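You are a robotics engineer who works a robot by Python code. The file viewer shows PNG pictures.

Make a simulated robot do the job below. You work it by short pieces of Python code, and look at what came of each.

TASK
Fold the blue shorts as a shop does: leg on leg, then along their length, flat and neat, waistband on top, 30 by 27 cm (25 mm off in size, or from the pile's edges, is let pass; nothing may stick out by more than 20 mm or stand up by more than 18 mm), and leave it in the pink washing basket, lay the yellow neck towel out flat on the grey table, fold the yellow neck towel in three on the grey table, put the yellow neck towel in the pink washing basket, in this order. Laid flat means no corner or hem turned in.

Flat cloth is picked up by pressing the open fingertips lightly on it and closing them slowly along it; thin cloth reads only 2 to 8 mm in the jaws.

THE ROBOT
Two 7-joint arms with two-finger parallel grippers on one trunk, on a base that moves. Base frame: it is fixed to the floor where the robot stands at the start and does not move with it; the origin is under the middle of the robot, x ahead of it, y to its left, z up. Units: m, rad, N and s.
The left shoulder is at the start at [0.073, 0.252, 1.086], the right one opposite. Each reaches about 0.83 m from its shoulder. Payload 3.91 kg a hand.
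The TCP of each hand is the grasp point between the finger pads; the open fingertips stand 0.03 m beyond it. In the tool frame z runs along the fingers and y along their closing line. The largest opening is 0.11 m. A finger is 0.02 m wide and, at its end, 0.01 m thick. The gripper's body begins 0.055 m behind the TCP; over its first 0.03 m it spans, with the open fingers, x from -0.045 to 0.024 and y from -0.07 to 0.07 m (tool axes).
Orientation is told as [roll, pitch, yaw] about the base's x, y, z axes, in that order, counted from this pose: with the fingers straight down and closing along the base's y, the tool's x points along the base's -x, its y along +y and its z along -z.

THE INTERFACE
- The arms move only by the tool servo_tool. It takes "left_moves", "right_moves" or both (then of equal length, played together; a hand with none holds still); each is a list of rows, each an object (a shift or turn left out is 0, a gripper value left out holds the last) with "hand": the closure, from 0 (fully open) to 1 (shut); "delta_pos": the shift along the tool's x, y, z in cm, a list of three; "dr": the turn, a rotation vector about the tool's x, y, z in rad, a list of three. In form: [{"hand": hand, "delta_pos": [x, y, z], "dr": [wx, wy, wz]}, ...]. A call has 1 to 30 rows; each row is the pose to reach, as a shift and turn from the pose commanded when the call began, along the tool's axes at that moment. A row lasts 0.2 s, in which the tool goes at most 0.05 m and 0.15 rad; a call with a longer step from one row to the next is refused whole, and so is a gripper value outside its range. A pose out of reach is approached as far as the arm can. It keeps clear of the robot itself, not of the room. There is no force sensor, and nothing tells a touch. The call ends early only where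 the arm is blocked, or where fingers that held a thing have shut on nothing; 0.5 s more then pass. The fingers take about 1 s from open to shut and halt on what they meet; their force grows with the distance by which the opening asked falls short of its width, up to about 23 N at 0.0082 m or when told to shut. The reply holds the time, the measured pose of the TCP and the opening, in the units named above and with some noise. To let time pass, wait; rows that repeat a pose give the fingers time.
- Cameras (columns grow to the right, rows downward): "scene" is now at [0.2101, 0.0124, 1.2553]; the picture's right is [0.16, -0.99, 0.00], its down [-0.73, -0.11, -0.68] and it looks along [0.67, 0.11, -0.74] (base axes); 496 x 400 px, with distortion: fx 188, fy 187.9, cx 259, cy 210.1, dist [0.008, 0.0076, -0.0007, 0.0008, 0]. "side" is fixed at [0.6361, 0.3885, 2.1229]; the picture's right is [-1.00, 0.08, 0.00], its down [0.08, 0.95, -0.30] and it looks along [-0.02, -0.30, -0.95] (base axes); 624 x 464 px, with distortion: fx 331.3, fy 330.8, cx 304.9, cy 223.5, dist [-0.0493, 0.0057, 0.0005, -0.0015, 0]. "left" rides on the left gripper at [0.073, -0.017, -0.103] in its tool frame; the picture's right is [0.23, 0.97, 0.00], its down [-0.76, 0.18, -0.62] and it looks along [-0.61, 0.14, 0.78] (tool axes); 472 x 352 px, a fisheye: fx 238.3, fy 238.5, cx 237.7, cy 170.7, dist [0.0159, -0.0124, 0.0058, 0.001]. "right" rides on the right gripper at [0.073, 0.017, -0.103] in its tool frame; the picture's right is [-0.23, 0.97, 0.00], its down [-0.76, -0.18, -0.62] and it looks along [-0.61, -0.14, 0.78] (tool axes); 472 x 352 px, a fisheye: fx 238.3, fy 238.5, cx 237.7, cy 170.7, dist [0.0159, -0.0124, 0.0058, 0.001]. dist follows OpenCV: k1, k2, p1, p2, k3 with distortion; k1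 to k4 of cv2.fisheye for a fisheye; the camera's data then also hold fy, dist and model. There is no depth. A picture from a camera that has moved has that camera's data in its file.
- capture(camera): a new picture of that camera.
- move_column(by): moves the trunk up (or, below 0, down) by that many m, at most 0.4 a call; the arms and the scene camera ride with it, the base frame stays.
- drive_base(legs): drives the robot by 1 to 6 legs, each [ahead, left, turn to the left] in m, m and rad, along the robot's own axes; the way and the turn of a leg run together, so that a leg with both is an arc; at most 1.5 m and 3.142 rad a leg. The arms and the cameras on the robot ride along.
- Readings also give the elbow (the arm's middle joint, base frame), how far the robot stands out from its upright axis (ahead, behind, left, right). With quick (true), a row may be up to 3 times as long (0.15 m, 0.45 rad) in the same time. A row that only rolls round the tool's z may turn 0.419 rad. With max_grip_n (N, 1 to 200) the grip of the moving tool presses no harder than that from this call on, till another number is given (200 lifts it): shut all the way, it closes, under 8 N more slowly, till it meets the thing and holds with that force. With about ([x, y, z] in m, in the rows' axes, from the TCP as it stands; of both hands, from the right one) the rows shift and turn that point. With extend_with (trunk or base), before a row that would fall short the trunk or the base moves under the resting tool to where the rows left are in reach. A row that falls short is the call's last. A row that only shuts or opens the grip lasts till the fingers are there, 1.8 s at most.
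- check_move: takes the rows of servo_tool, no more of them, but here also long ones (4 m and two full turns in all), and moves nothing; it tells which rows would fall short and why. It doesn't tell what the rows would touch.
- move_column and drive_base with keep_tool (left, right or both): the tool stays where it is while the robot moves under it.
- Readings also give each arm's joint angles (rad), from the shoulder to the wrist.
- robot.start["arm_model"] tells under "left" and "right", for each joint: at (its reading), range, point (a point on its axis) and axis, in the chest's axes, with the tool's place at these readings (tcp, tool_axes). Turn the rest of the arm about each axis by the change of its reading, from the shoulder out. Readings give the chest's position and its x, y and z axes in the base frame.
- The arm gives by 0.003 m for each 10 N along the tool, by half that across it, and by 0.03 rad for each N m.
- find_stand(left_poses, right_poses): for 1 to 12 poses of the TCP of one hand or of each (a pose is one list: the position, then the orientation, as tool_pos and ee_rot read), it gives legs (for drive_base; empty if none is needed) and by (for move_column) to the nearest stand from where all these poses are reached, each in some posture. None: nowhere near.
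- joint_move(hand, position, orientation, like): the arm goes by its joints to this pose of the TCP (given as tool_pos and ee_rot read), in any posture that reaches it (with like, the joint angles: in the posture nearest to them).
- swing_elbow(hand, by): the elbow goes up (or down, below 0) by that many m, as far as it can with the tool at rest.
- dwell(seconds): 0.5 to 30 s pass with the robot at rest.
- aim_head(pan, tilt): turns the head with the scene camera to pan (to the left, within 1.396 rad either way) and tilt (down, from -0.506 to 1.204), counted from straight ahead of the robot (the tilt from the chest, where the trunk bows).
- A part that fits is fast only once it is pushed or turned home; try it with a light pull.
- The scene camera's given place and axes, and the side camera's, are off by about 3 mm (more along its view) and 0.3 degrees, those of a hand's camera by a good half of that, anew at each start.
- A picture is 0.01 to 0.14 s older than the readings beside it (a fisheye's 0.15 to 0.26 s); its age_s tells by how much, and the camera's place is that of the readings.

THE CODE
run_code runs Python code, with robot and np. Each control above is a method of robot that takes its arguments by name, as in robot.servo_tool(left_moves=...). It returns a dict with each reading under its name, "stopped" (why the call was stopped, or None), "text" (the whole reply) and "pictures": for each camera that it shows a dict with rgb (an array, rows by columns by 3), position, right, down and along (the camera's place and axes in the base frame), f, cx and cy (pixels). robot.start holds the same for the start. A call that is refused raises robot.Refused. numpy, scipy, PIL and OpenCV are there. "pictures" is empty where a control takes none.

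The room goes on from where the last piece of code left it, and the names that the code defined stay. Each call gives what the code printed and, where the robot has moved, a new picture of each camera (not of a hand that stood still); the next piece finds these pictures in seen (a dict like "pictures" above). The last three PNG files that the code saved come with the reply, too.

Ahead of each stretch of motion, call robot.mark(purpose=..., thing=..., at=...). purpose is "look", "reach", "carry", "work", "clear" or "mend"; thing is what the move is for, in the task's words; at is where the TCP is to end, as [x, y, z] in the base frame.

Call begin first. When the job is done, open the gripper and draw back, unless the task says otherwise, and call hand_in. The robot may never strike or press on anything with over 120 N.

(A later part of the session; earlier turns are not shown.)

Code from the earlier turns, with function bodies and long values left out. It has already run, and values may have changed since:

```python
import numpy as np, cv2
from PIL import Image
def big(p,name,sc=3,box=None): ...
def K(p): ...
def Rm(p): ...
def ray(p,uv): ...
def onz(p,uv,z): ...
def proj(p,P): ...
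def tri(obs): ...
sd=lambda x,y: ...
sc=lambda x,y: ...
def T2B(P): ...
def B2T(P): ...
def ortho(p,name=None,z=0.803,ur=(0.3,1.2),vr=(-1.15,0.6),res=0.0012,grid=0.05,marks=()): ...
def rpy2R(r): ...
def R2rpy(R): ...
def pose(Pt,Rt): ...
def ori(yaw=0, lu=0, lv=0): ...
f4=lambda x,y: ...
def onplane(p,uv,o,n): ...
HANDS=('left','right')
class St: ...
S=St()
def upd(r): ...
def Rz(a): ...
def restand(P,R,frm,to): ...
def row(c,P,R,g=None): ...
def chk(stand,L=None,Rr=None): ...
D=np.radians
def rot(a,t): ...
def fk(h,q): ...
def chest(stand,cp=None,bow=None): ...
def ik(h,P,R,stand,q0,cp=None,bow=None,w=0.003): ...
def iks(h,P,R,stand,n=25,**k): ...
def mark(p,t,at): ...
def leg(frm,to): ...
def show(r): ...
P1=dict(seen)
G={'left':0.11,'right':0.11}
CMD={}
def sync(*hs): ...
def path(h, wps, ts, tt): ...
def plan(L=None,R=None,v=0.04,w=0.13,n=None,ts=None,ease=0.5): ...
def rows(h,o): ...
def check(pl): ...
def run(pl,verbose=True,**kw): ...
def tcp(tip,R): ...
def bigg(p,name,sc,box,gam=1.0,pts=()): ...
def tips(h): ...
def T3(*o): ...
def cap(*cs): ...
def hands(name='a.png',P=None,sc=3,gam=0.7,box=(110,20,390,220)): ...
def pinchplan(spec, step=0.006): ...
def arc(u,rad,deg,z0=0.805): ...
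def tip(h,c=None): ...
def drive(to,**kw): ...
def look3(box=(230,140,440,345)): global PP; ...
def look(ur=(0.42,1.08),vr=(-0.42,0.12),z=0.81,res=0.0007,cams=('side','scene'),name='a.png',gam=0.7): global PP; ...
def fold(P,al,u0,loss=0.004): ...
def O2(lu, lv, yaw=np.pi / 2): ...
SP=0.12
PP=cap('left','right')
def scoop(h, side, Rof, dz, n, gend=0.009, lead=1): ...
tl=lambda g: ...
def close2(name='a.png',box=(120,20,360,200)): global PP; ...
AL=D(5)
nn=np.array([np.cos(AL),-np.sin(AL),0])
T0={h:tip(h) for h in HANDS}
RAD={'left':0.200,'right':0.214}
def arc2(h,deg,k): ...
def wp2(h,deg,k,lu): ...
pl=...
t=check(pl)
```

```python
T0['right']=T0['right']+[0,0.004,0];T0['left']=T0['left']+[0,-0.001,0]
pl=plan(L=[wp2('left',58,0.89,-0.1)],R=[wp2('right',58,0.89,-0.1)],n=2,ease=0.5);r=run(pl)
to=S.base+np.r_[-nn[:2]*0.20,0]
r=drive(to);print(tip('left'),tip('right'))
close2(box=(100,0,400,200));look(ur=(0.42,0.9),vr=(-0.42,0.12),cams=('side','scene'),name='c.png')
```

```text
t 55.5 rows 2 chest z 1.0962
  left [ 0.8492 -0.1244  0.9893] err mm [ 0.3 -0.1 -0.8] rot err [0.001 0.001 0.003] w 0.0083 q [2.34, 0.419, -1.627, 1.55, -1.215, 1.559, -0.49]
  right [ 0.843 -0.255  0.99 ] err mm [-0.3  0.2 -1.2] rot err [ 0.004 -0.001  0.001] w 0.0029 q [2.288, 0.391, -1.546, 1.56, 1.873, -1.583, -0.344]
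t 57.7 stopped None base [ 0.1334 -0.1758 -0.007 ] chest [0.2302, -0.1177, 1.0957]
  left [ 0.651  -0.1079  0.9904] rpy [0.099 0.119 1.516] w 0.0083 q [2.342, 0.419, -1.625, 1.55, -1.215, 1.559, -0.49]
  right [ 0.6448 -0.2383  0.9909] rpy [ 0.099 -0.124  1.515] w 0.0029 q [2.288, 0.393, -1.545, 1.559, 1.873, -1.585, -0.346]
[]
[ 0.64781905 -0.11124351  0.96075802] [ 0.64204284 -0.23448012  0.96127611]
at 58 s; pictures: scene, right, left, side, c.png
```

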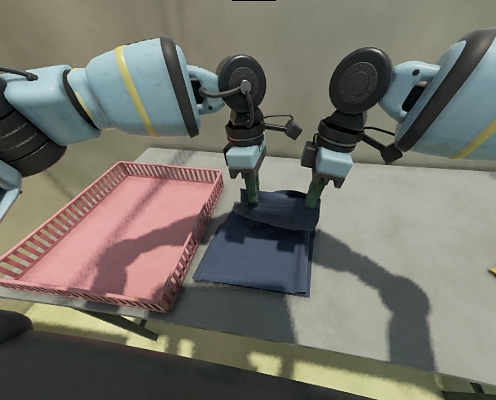

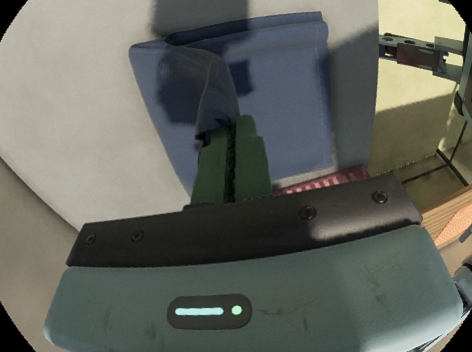

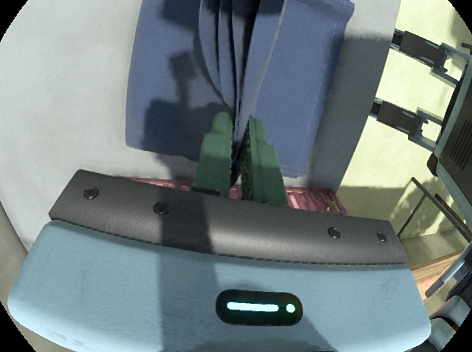

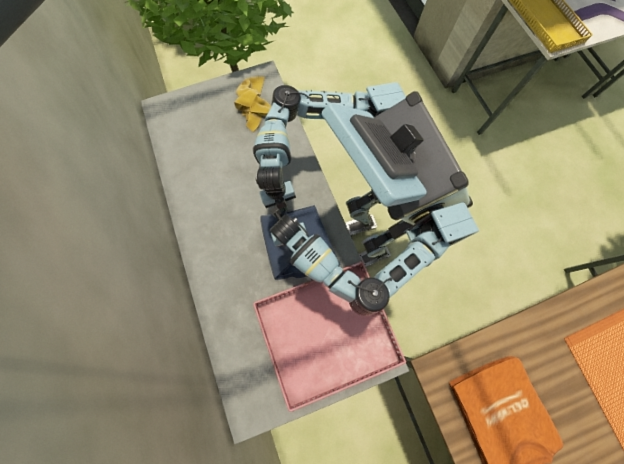

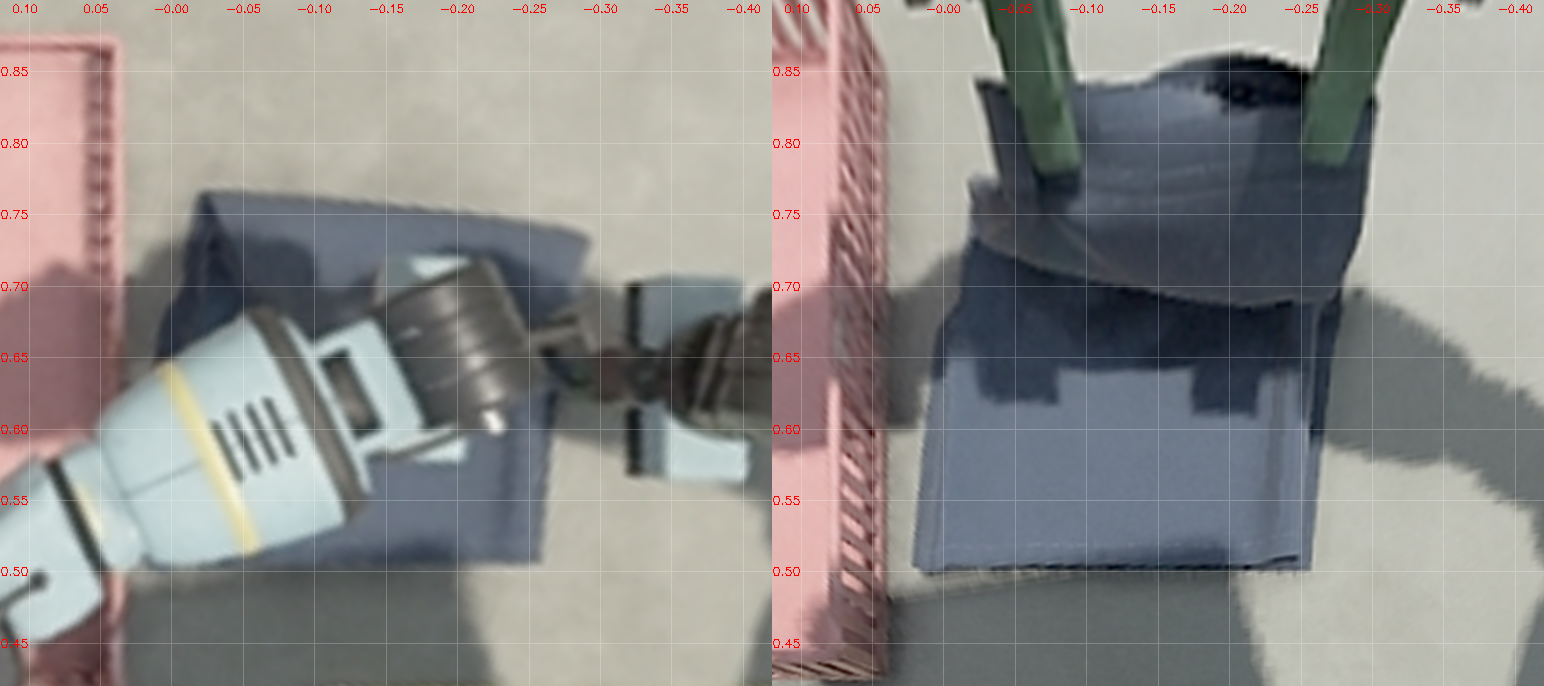

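```python
YF=np.pi/2-2*AL
RL=O2(0.5,-SP,YF);RR=O2(0.5,SP,YF)
RLm=O2(0.2,-SP,YF+0.05);RRm=O2(0.2,SP,YF+0.05)
L=[(tcp([0.60,-0.106,0.905],RLm),RLm),(tcp([0.566,-0.103,0.838],RL),RL)]
Rr=[(tcp([0.584,-0.229,0.902],RRm),RRm),(tcp([0.543,-0.224,0.832],RR),RR)]
pl=plan(L=L,R=Rr,v=0.02,w=0.08,ease=0.8);t=check(pl);print(t)
if 'short' not in t:
    r=run(pl);close2(box=(100,0,400,200));look(ur=(0.42,0.85),vr=(-0.42,0.12),cams=('side','scene'),name='c.png')
```

```text
every row is in reach
t 60.3 rows 10 chest z 1.096
  left [ 0.5523 -0.0978  0.8645] err mm [-0.1 -0.4  0.4] rot err [-0.002  0.001  0.002] w 0.0077 q [2.211, 0.595, -1.887, 2.367, -2.224, 1.274, 0.215]
  right [ 0.5281 -0.2243  0.8582] err mm [-0.2  0.3  0.1] rot err [0.007 0.002 0.002] w 0.0029 q [2.204, 0.326, -1.881, 2.314, 0.97, -1.503, 0.696]
at 60 s; pictures: scene, right, left, side, c.png
```

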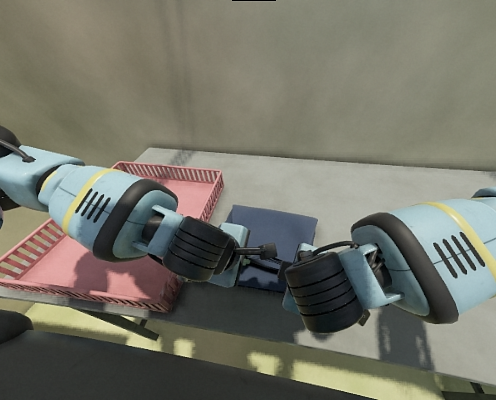

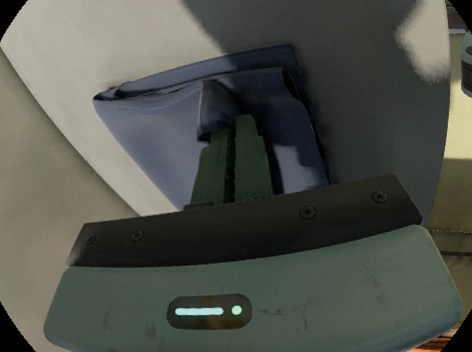

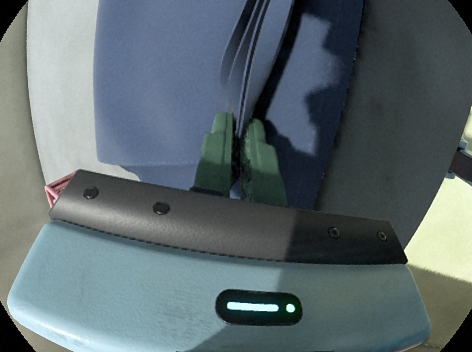

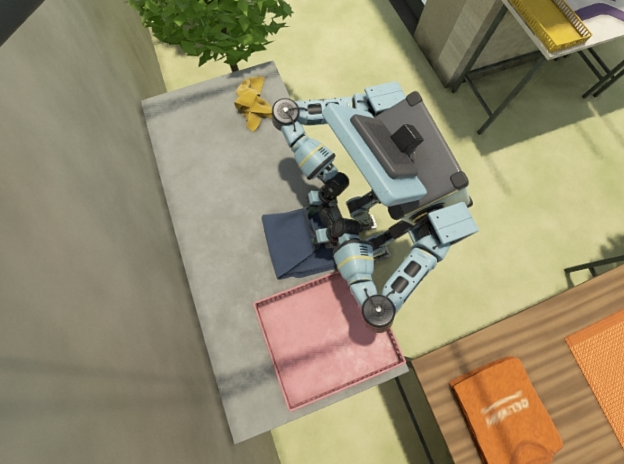

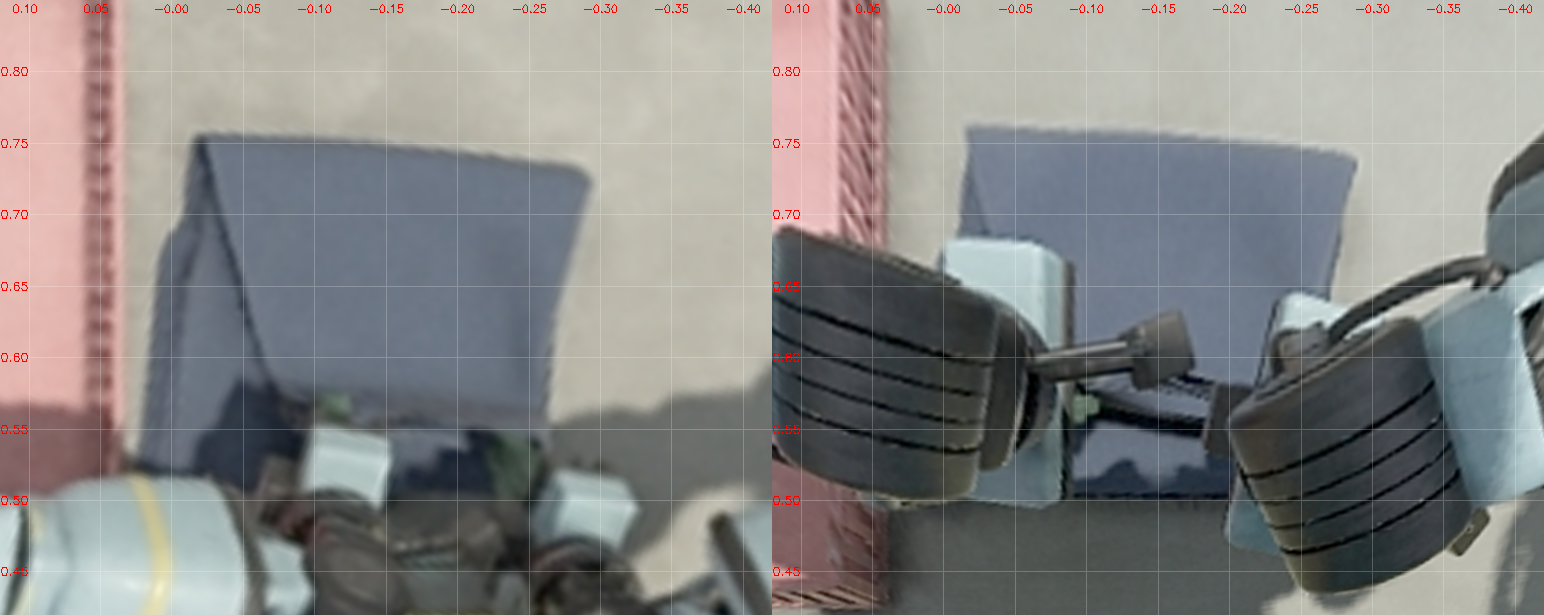

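```python
PL,PR=CMD['left'][0],CMD['right'][0]
L=[(PL+[-0.002,0,0.003],RL,0.05),(PL+[-0.02,0.004,0.05],O2(0.42,-SP,YF),0.06),([0.70,0.02,0.98],O2(0,-SP,np.pi/2-0.1),0.075)]
Rr=[(PR+[-0.002,0,0.003],RR,0.05),(PR+[-0.02,0.0,0.05],O2(0.42,SP,YF),0.06),([0.68,-0.33,0.98],O2(0,SP,np.pi/2-0.1),0.075)]
pl=plan(L=L,R=Rr,ts=[4,7,15],n=15,ease=0.1);t=check(pl);print(t)
if 'short' not in t:
    mark('clear','blue shorts',L[-1][0]);r=run(pl);look(ur=(0.42,0.85),vr=(-0.38,0.1),z=0.815,res=0.0006,cams=('side','scene'),name='c.png');bigg(PP['scene'],'b.png',8,(180,190,340,310),0.7)
```

```text
every row is in reach
t 68.8 rows 15 chest z 1.0954
  left [0.7    0.0199 0.979 ] err mm [ 0.  -0.1 -1. ] rot err [-0.001  0.005 -0.004] w 0.0755 q [2.356, 0.672, -1.698, 1.529, -1.285, 1.527, -0.817]
  right [ 0.6801 -0.3304  0.9794] err mm [ 0.1 -0.4 -0.6] rot err [-0.002  0.005  0.001] w 0.0749 q [2.297, 0.595, -1.593, 1.602, 1.785, -1.546, -0.469]
at 69 s; pictures: scene, right, left, side, c.png, b.png
```

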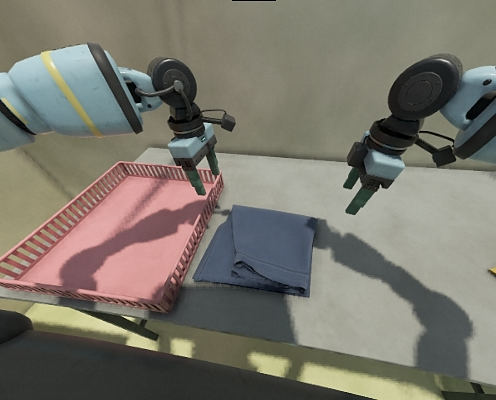

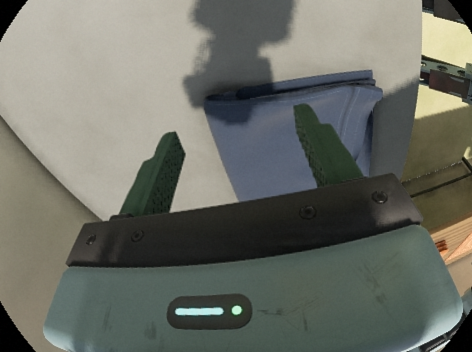

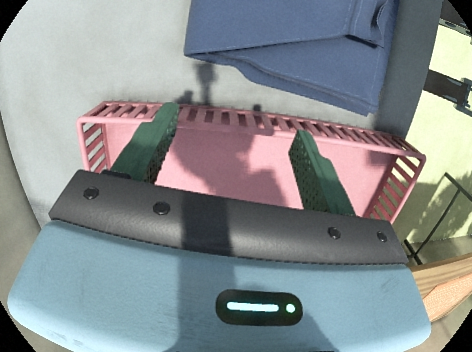

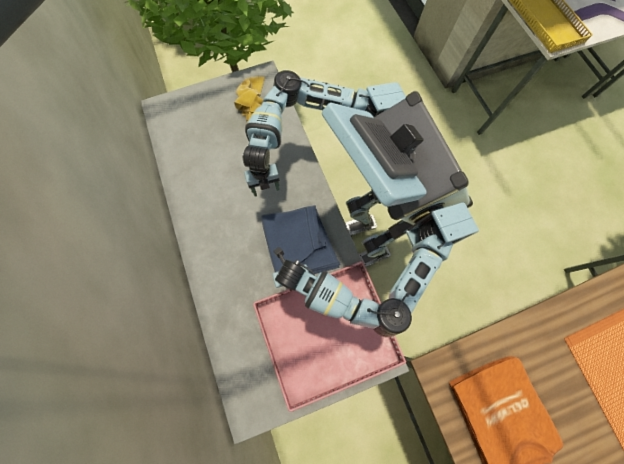

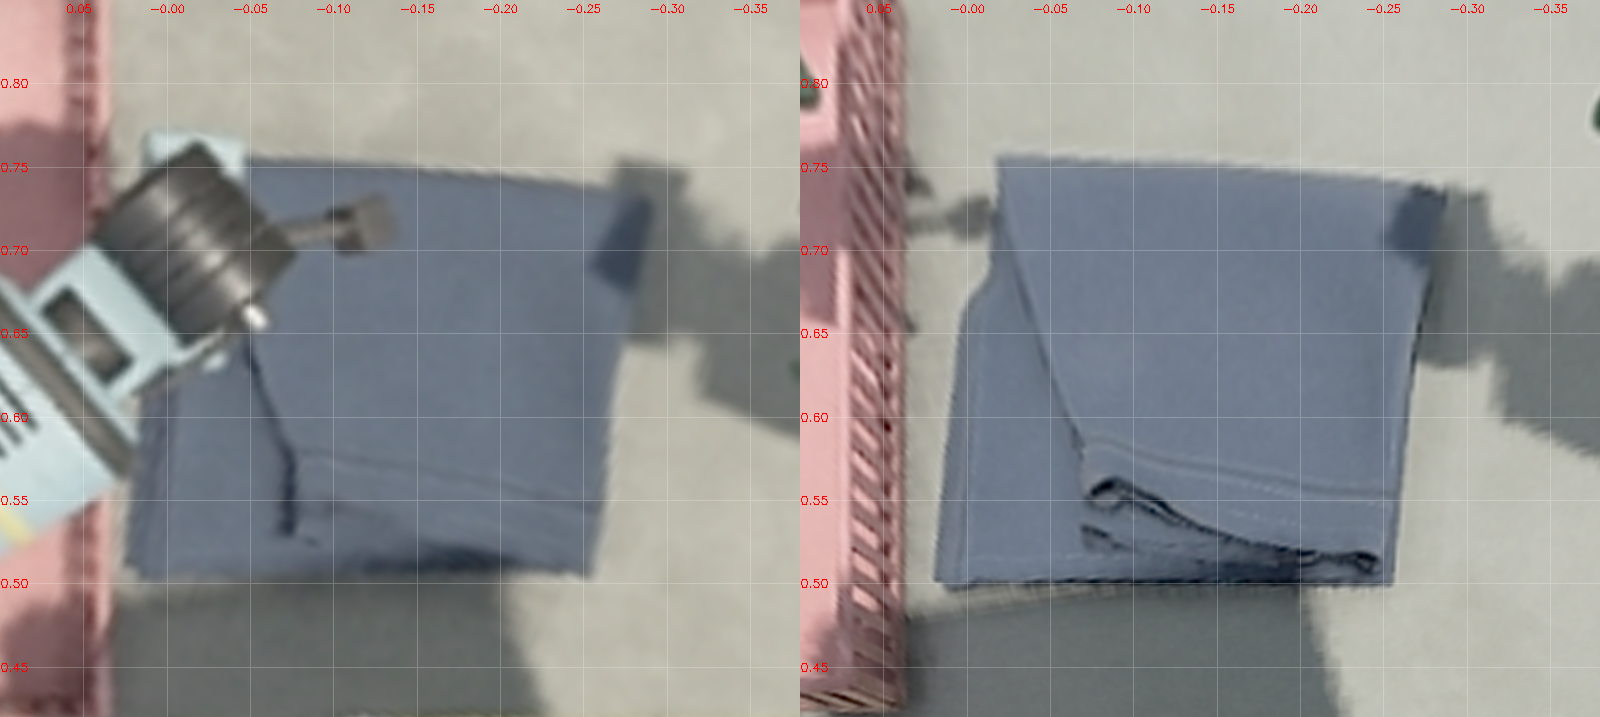

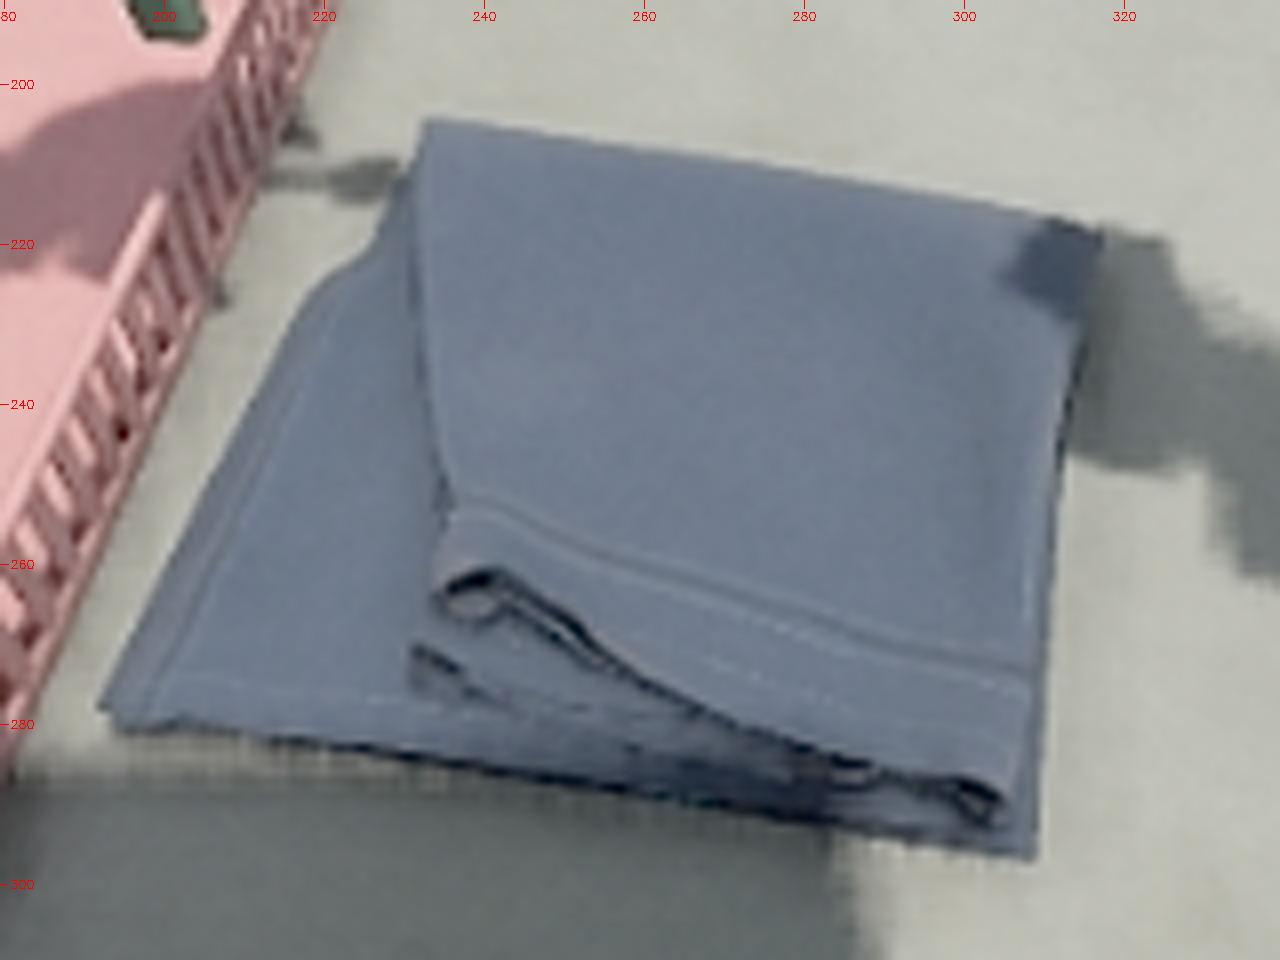

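```python
P5=dict(PP)
bigg(PP['left'],'a.png',7,(175,0,415,125),0.7);bigg(PP['right'],'b.png',7,(190,55,400,205),0.6);bigg(PP['side'],'c.png',12,(255,195,350,290),0.6)
```

```text
at 69 s; pictures: a.png, b.png, c.png
```

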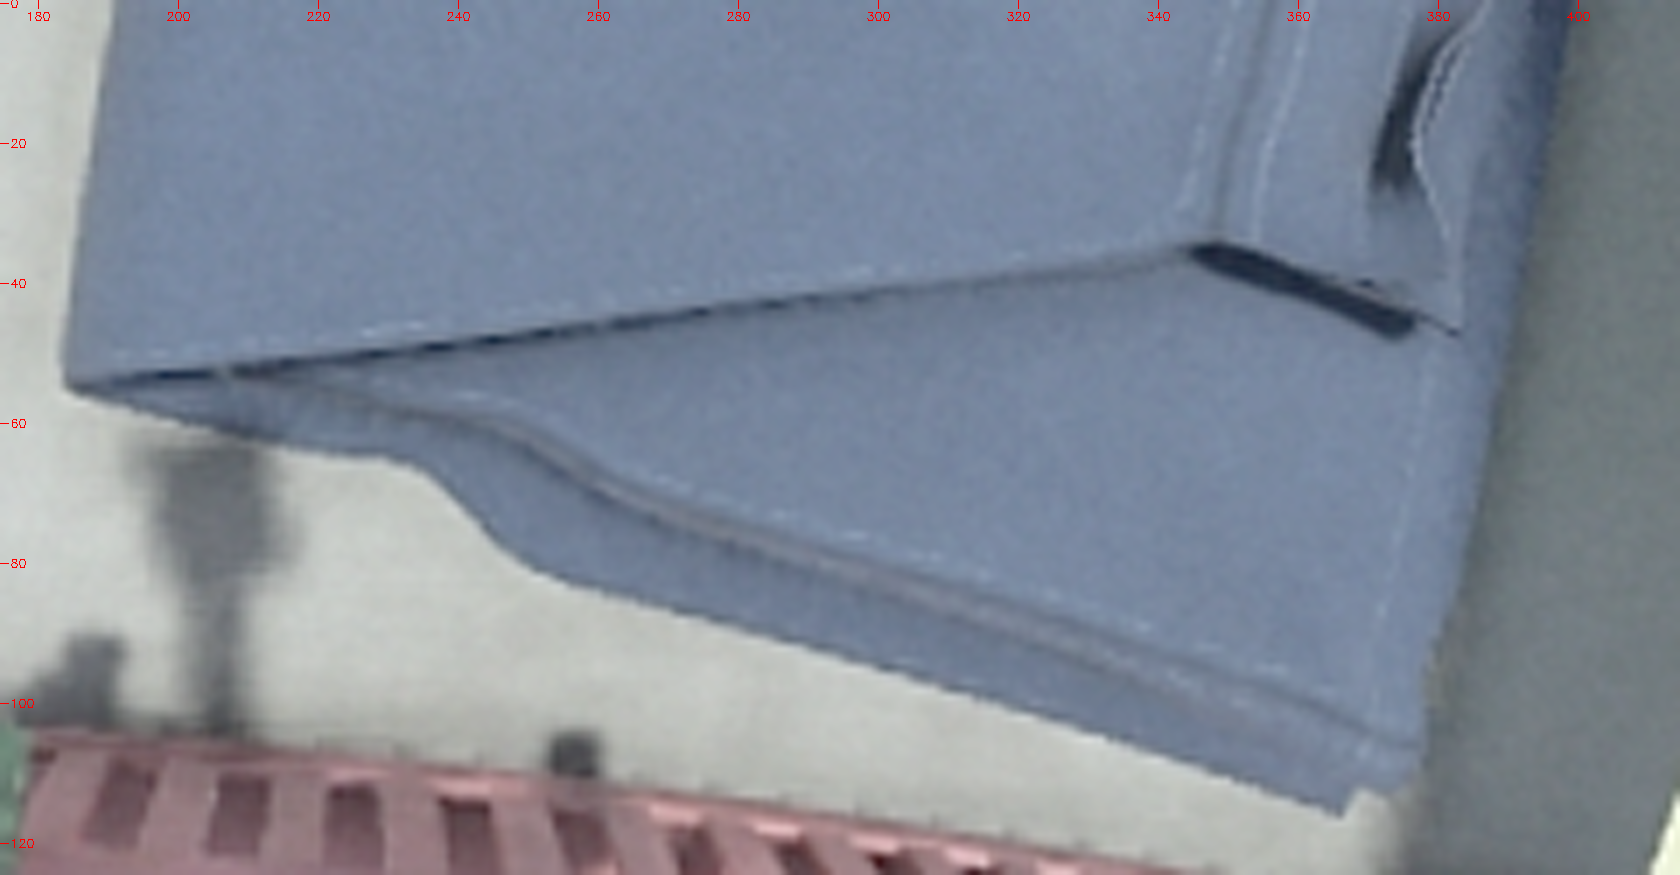

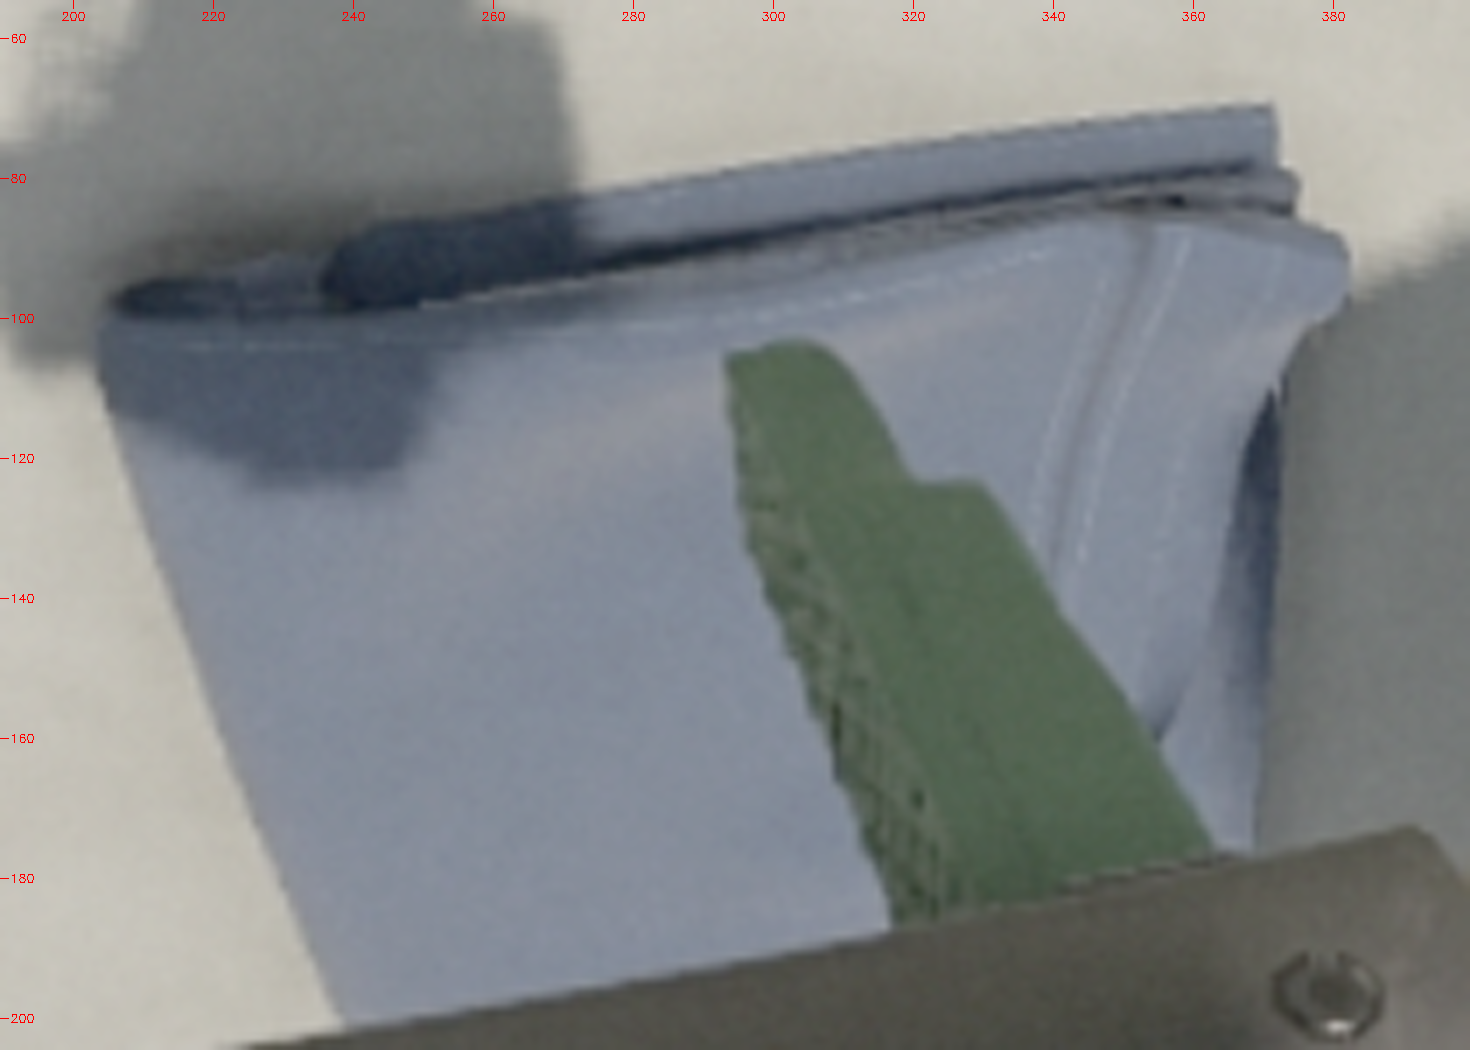

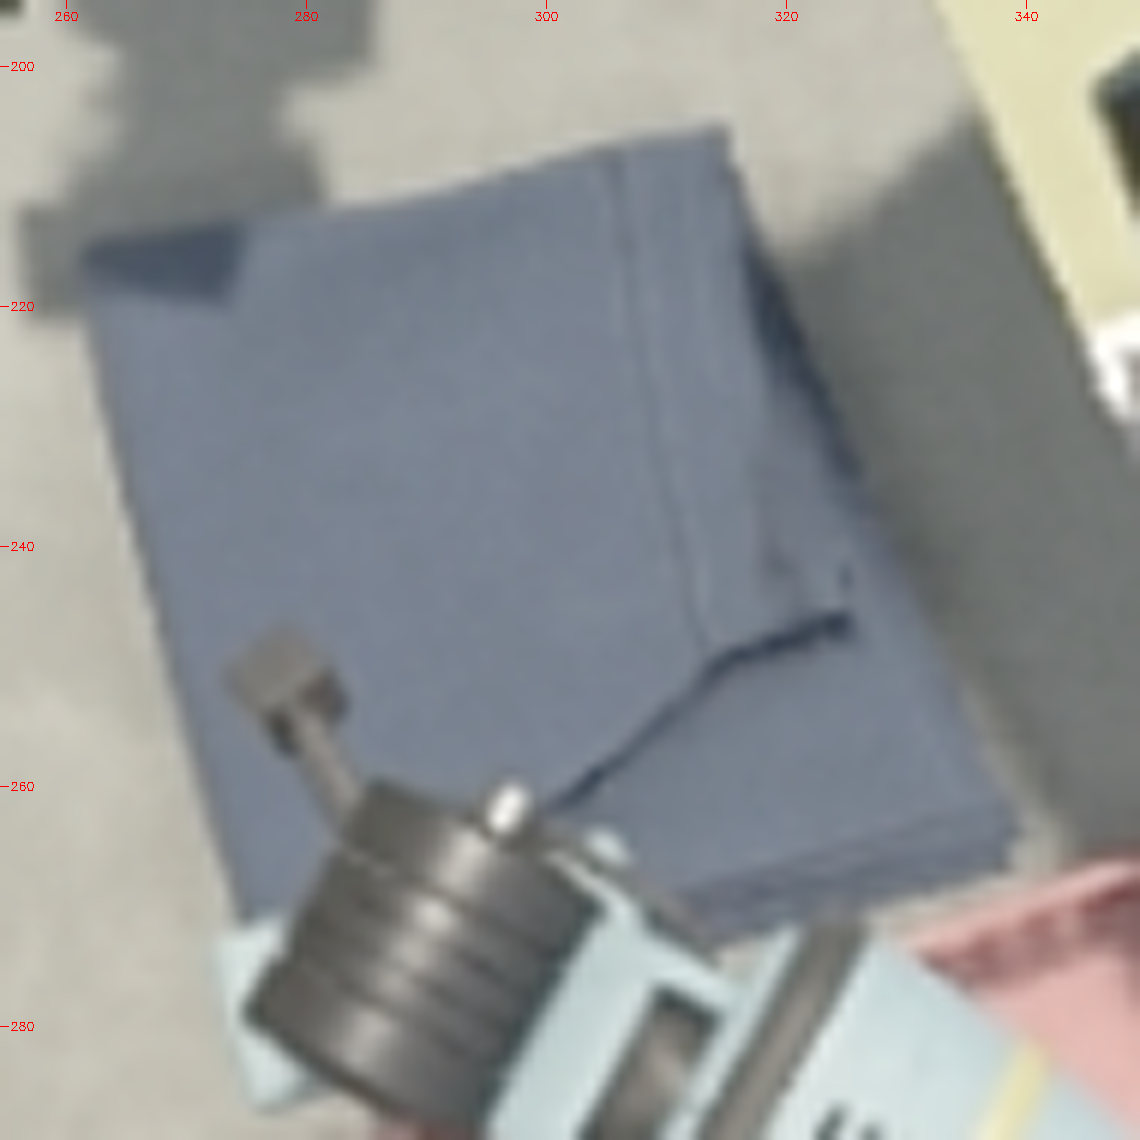

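```python
print('curl',T3((P5['left'],(376.5,20)),(P5['scene'],(241.5,260.7))))
print('top corner',T3((P5['left'],(382,43)),(P5['scene'],(234,264))))
print('seam corner',T3((P5['left'],(348,33.5)),(P5['scene'],(237,251)),(P5['side'],(313.6,249.5))))
print('low corner',T3((P5['left'],(374,47)),(P5['scene'],(231,273)),(P5['side'],(325.5,247))))
print('fold L',T3((P5['left'],(184,53)),(P5['scene'],(232.5,204.5))))
print('fold R',T3((P5['right'],(204,102)),(P5['scene'],(317.3,218)),(P5['side'],(261,215.5))))
print('band R',T3((P5['right'],(382,93)),(P5['scene'],(305,288))))
print('seam R',T3((P5['right'],(353,87)),(P5['scene'],(308.5,273)),(P5['side'],(305.5,207))))
print('hem R',T3((P5['right'],(371,69.5)),(P5['scene'],(308.7,296.7))))
print('hem L',T3((P5['left'],(366.5,116)),(P5['scene'],(191.7,277.8))))
```

```text
curl (array([ 0.5531, -0.0957,  0.8375]), [0.0034, 0.0034])
top corner (array([ 0.5407, -0.0757,  0.8374]), [0.0009, 0.0009])
seam corner (array([ 0.5812, -0.0736,  0.8278]), [0.0009, 0.0005, 0.0011])
low corner (array([ 0.5302, -0.0696,  0.8081]), [0.0012, 0.001, 0.0015])
fold L (array([ 0.7597, -0.0179,  0.8108]), [0.002, 0.002])
fold R (array([ 0.7327, -0.2897,  0.8157]), [0.003, 0.0036, 0.0012])
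band R (array([ 0.5111, -0.2458,  0.8288]), [0.0018, 0.0018])
seam R (array([ 0.5484, -0.2572,  0.8215]), [0.0031, 0.0044, 0.0031])
hem R (array([ 0.5071, -0.2614,  0.7905]), [0.0023, 0.0023])
hem L (array([0.5081, 0.0263, 0.7991]), [0.0001, 0.0001])
at 69 s; pictures: none, as the robot has not moved
```

```python
RL=O2(0,-SP,YF);RR=O2(0,SP,YF)
L=[(tcp([0.60,-0.085,0.885],RL),RL,0.0),(tcp([0.572,-0.092,0.843],RL),RL),(tcp([0.555,-0.093,0.819],RL),RL),(tcp([0.554,-0.093,0.811],RL),RL)]
Rr=[(tcp([0.555,-0.26,0.885],RR),RR,0.0),(tcp([0.532,-0.242,0.843],RR),RR),(tcp([0.529,-0.241,0.815],RR),RR),(tcp([0.529,-0.241,0.803],RR),RR)]
pl=plan(L=L,R=Rr,ts=[5,8,11,13],n=13,ease=0.2);t=check(pl);print(t)
if 'short' not in t:
    mark('work','blue shorts',L[-1][0]);r=run(pl);close2(box=(100,0,400,200))
```

```text
every row is in reach
t 71.9 rows 13 chest z 1.0957
  left [ 0.5556 -0.0897  0.8438] err mm [ 0.9 -0.2  3. ] rot err [0.003 0.    0.004] w 0.0 q [2.178, 0.574, -1.82, 2.051, -1.583, 1.243, -0.269]
  right [ 0.5291 -0.2441  0.8353] err mm [0.7 0.4 2.5] rot err [-0.001 -0.003  0.001] w 0.0 q [2.082, 0.515, -1.747, 2.119, 1.424, -1.306, 0.215]
at 72 s; pictures: scene, right, left, side
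```

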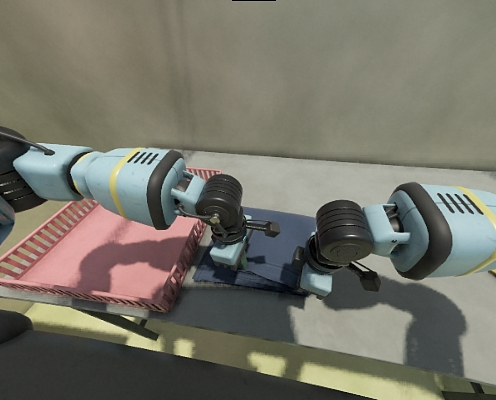

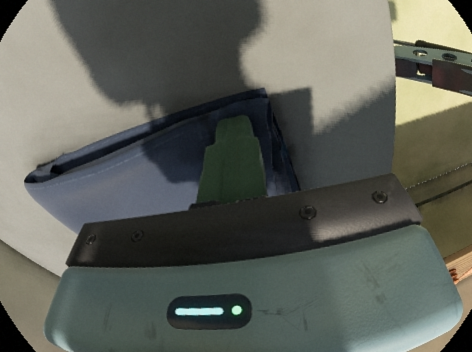

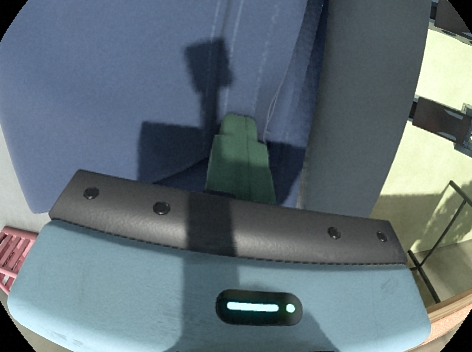

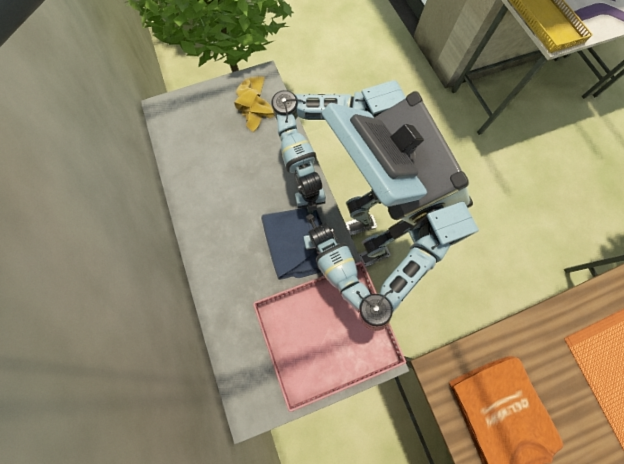

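```python
PL,PR=CMD['left'][0],CMD['right'][0]
L=[(PL+[0,0,0.045],RL,0.0),([0.70,0.0,0.97],O2(0,-SP,np.pi/2-0.1),0.07)]
Rr=[(PR+[0,0,0.045],RR,0.0),([0.68,-0.30,0.97],O2(0,SP,np.pi/2-0.1),0.07)]
pl=plan(L=L,R=Rr,ts=[3,9],n=9,ease=0.2);t=check(pl);print(t)
if 'short' not in t:
    mark('reach','blue shorts',[0.74,-0.06,0.84]);r=run(pl);PP=cap();P6=dict(PP);bigg(PP['scene'],'b.png',8,(180,190,340,310),0.7);bigg(PP['left'],'a.png',6,(175,0,425,145),0.7);bigg(PP['right'],'c.png',6,(190,30,420,205),0.6)
```

```text
every row is in reach
t 74.3 rows 9 chest z 1.0977
  left [7.006e-01 7.000e-04 9.696e-01] err mm [ 0.6  0.7 -0.4] rot err [-0.004  0.002  0.002] w 0.07 q [2.334, 0.635, -1.698, 1.532, -1.302, 1.499, -0.775]
  right [ 0.6807 -0.3005  0.9699] err mm [ 0.7 -0.5 -0.1] rot err [-0.003  0.002  0.003] w 0.0696 q [2.258, 0.527, -1.576, 1.581, 1.754, -1.534, -0.424]
at 74 s; pictures: scene, right, left, side, b.png, a.png, c.png
```

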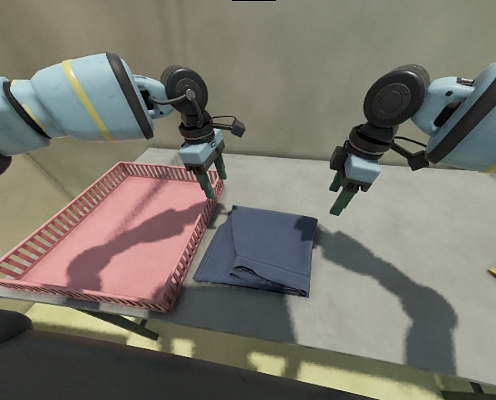

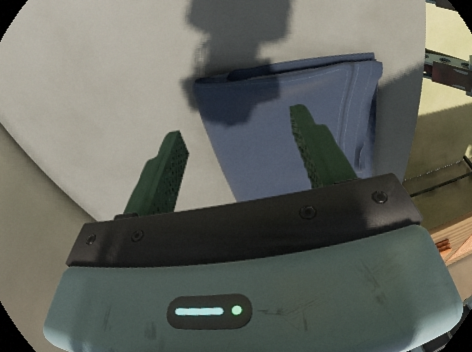

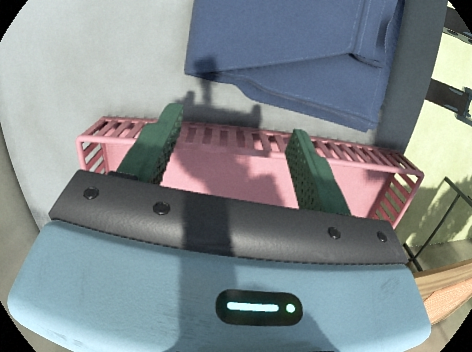

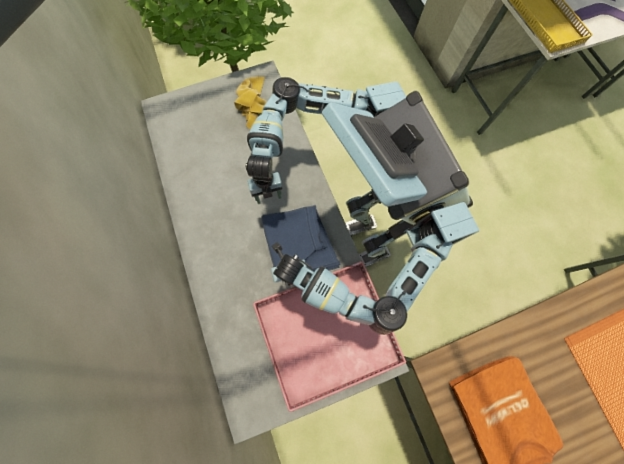

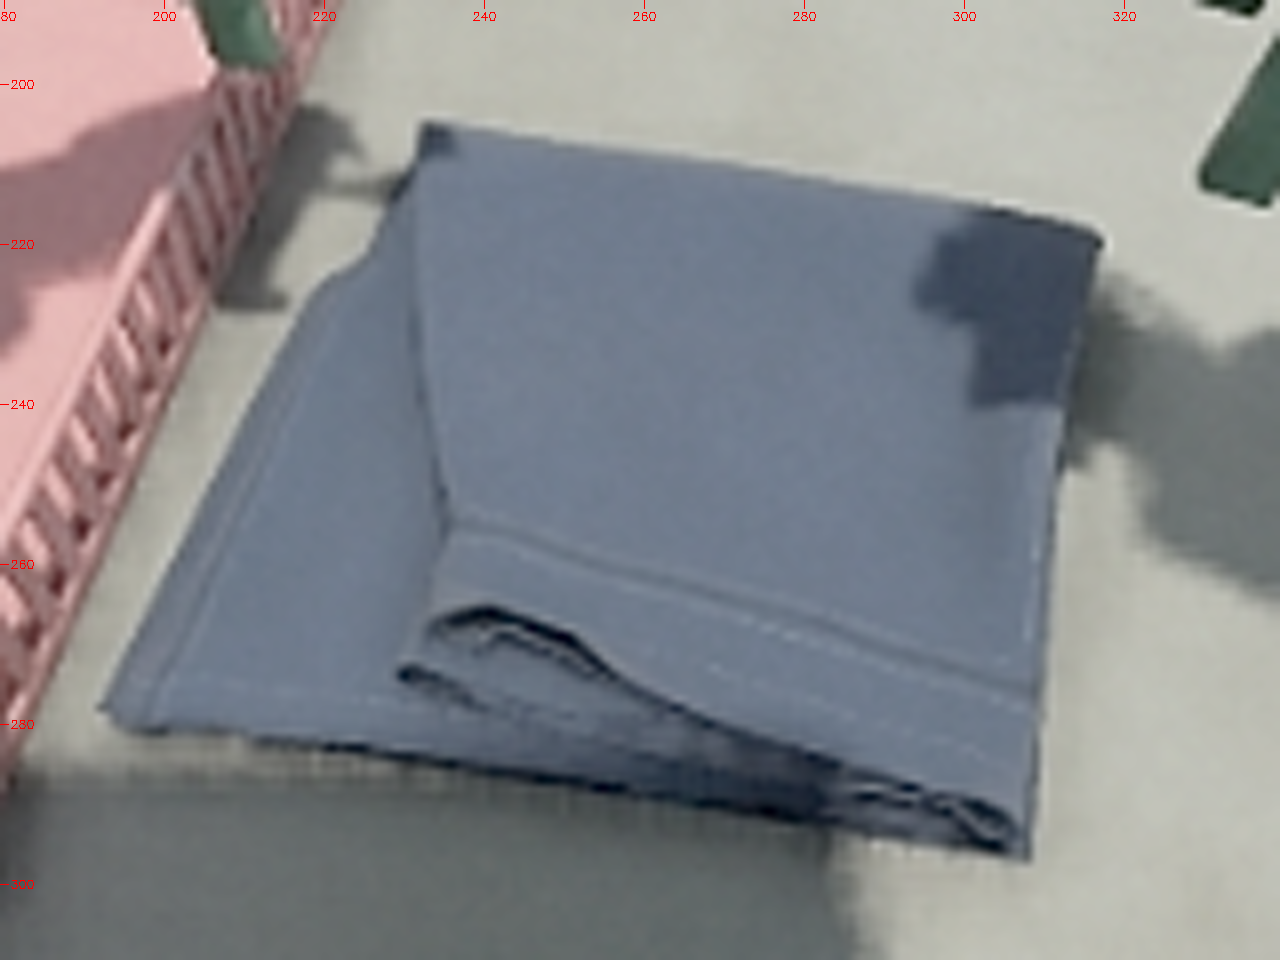

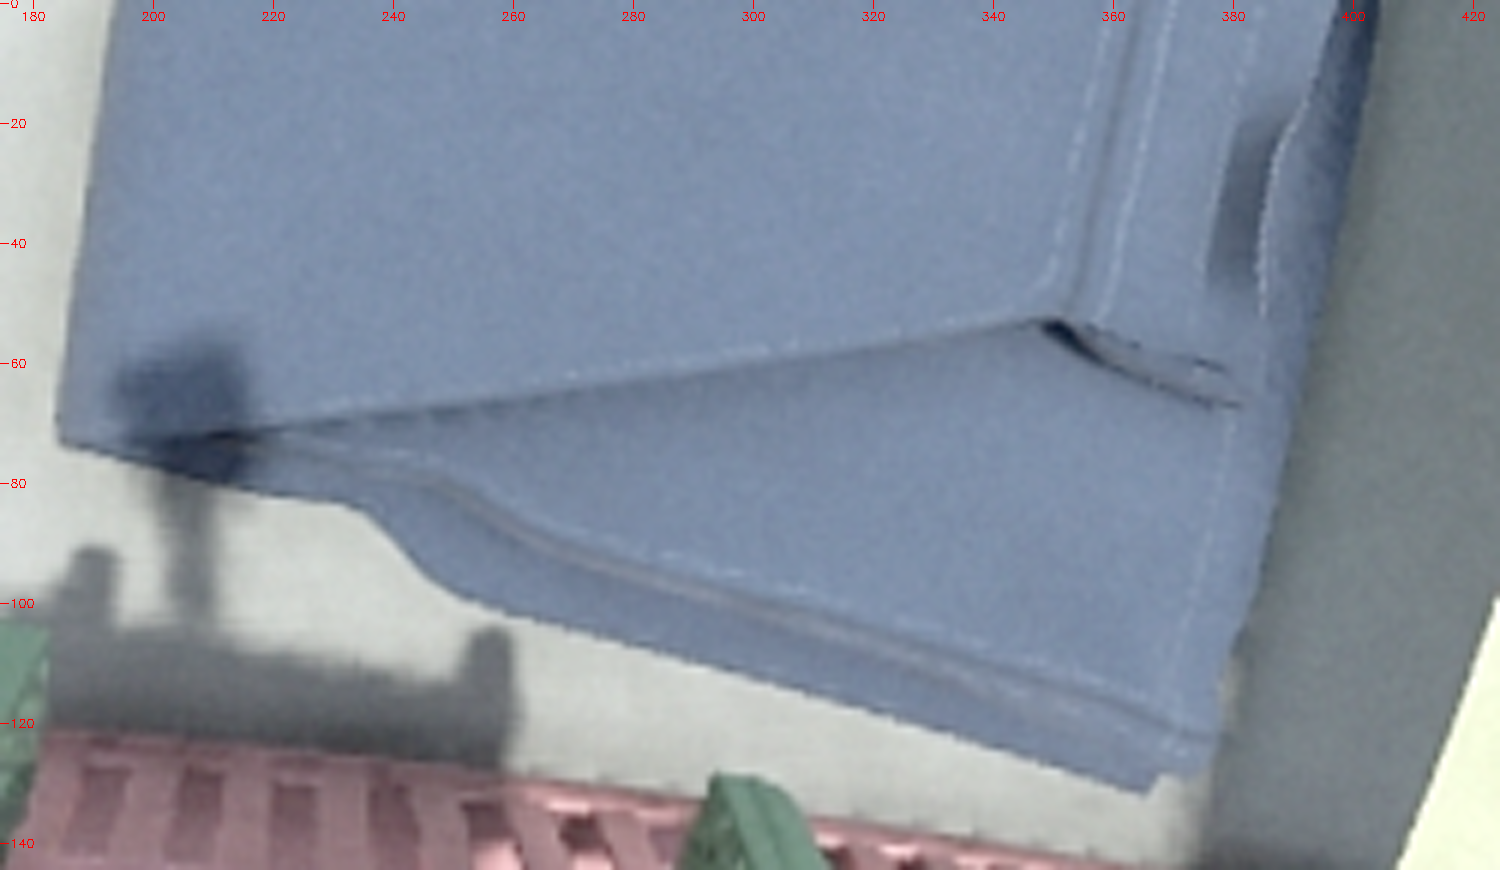

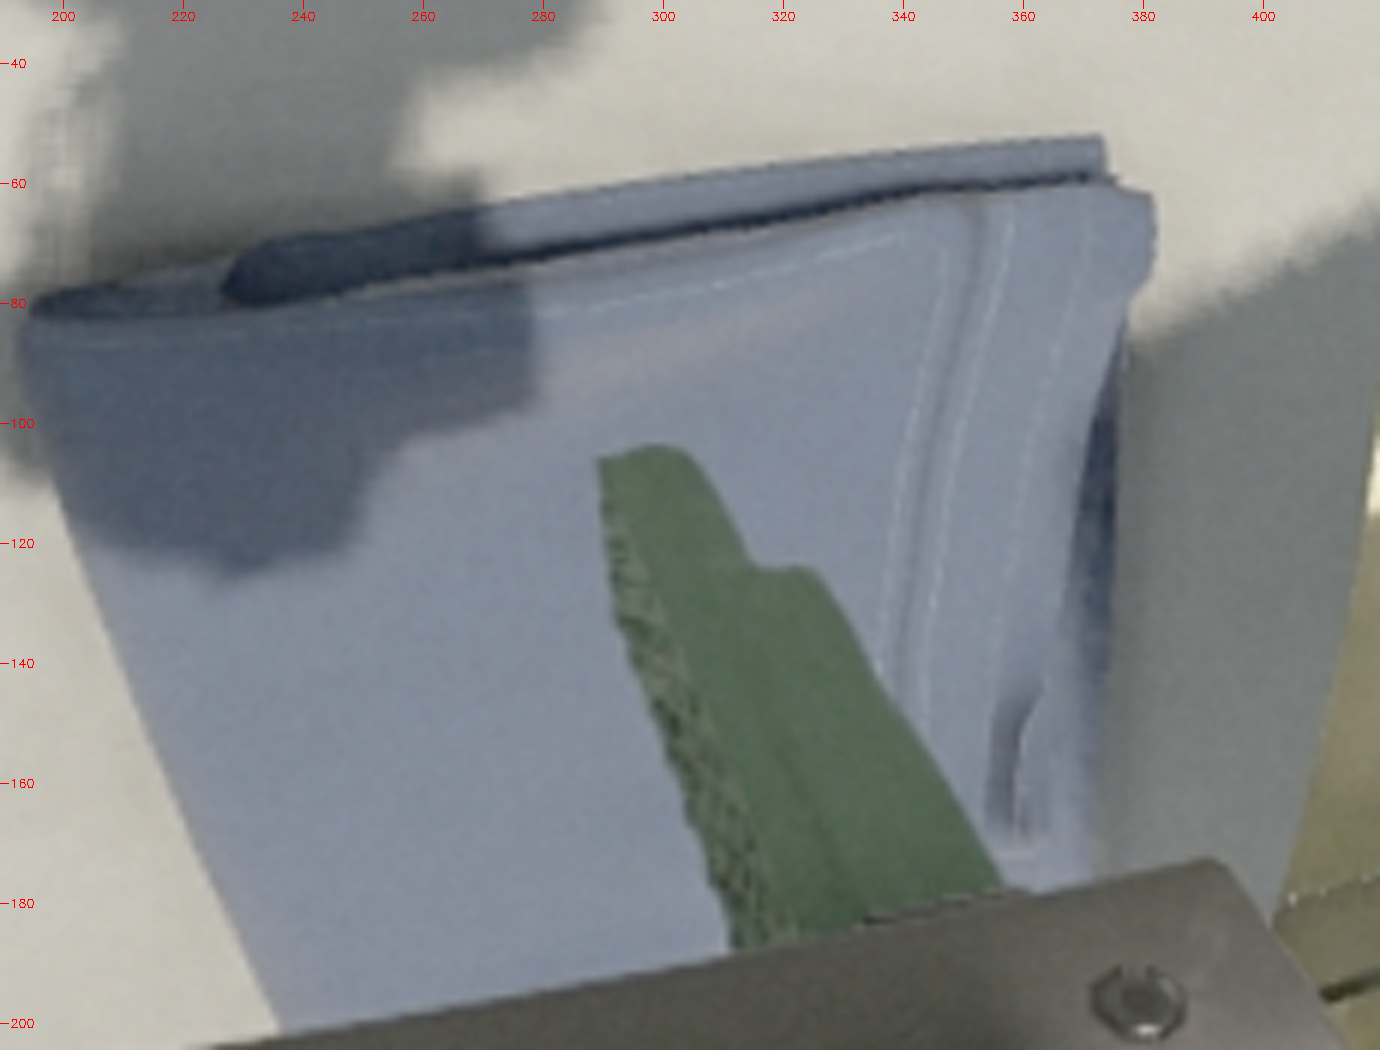

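```python
print('curl',T3((P6['left'],(385,41)),(P6['scene'],(241,265.3)),(P6['right'],(358.5,161))))
print('top corner',T3((P6['left'],(384.5,60)),(P6['scene'],(233,268))))
print('seam corner',T3((P6['left'],(352,53)),(P6['scene'],(236,254))))
print('band R',T3((P6['right'],(382,66)),(P6['scene'],(305.5,290.5))))
print('fold L',T3((P6['left'],(184,71)),(P6['scene'],(232.3,204.8))))
print('fold R',T3((P6['right'],(192.5,84)),(P6['scene'],(317.3,219.5))))
look(ur=(0.45,0.82),vr=(-0.34,0.08),z=0.812,res=0.0006,cams=('left','right','scene'),name='c.png')
# basket
pS=P1['side'];bigg(pS,'a.png',7,(245,255,420,420),1)
```

```text
curl (array([ 0.5425, -0.0976,  0.8237]), [0.0056, 0.0075, 0.0076])
top corner (array([ 0.5345, -0.0755,  0.8302]), [0.001, 0.001])
seam corner (array([ 0.576 , -0.0718,  0.8231]), [0.0003, 0.0003])
band R (array([ 0.5105, -0.251 ,  0.8152]), [0.0033, 0.0033])
fold L (array([ 0.7579, -0.0174,  0.8122]), [0.0021, 0.0021])
fold R (array([ 0.7351, -0.2899,  0.8101]), [0.0013, 0.0013])
at 74 s; pictures: a.png
```

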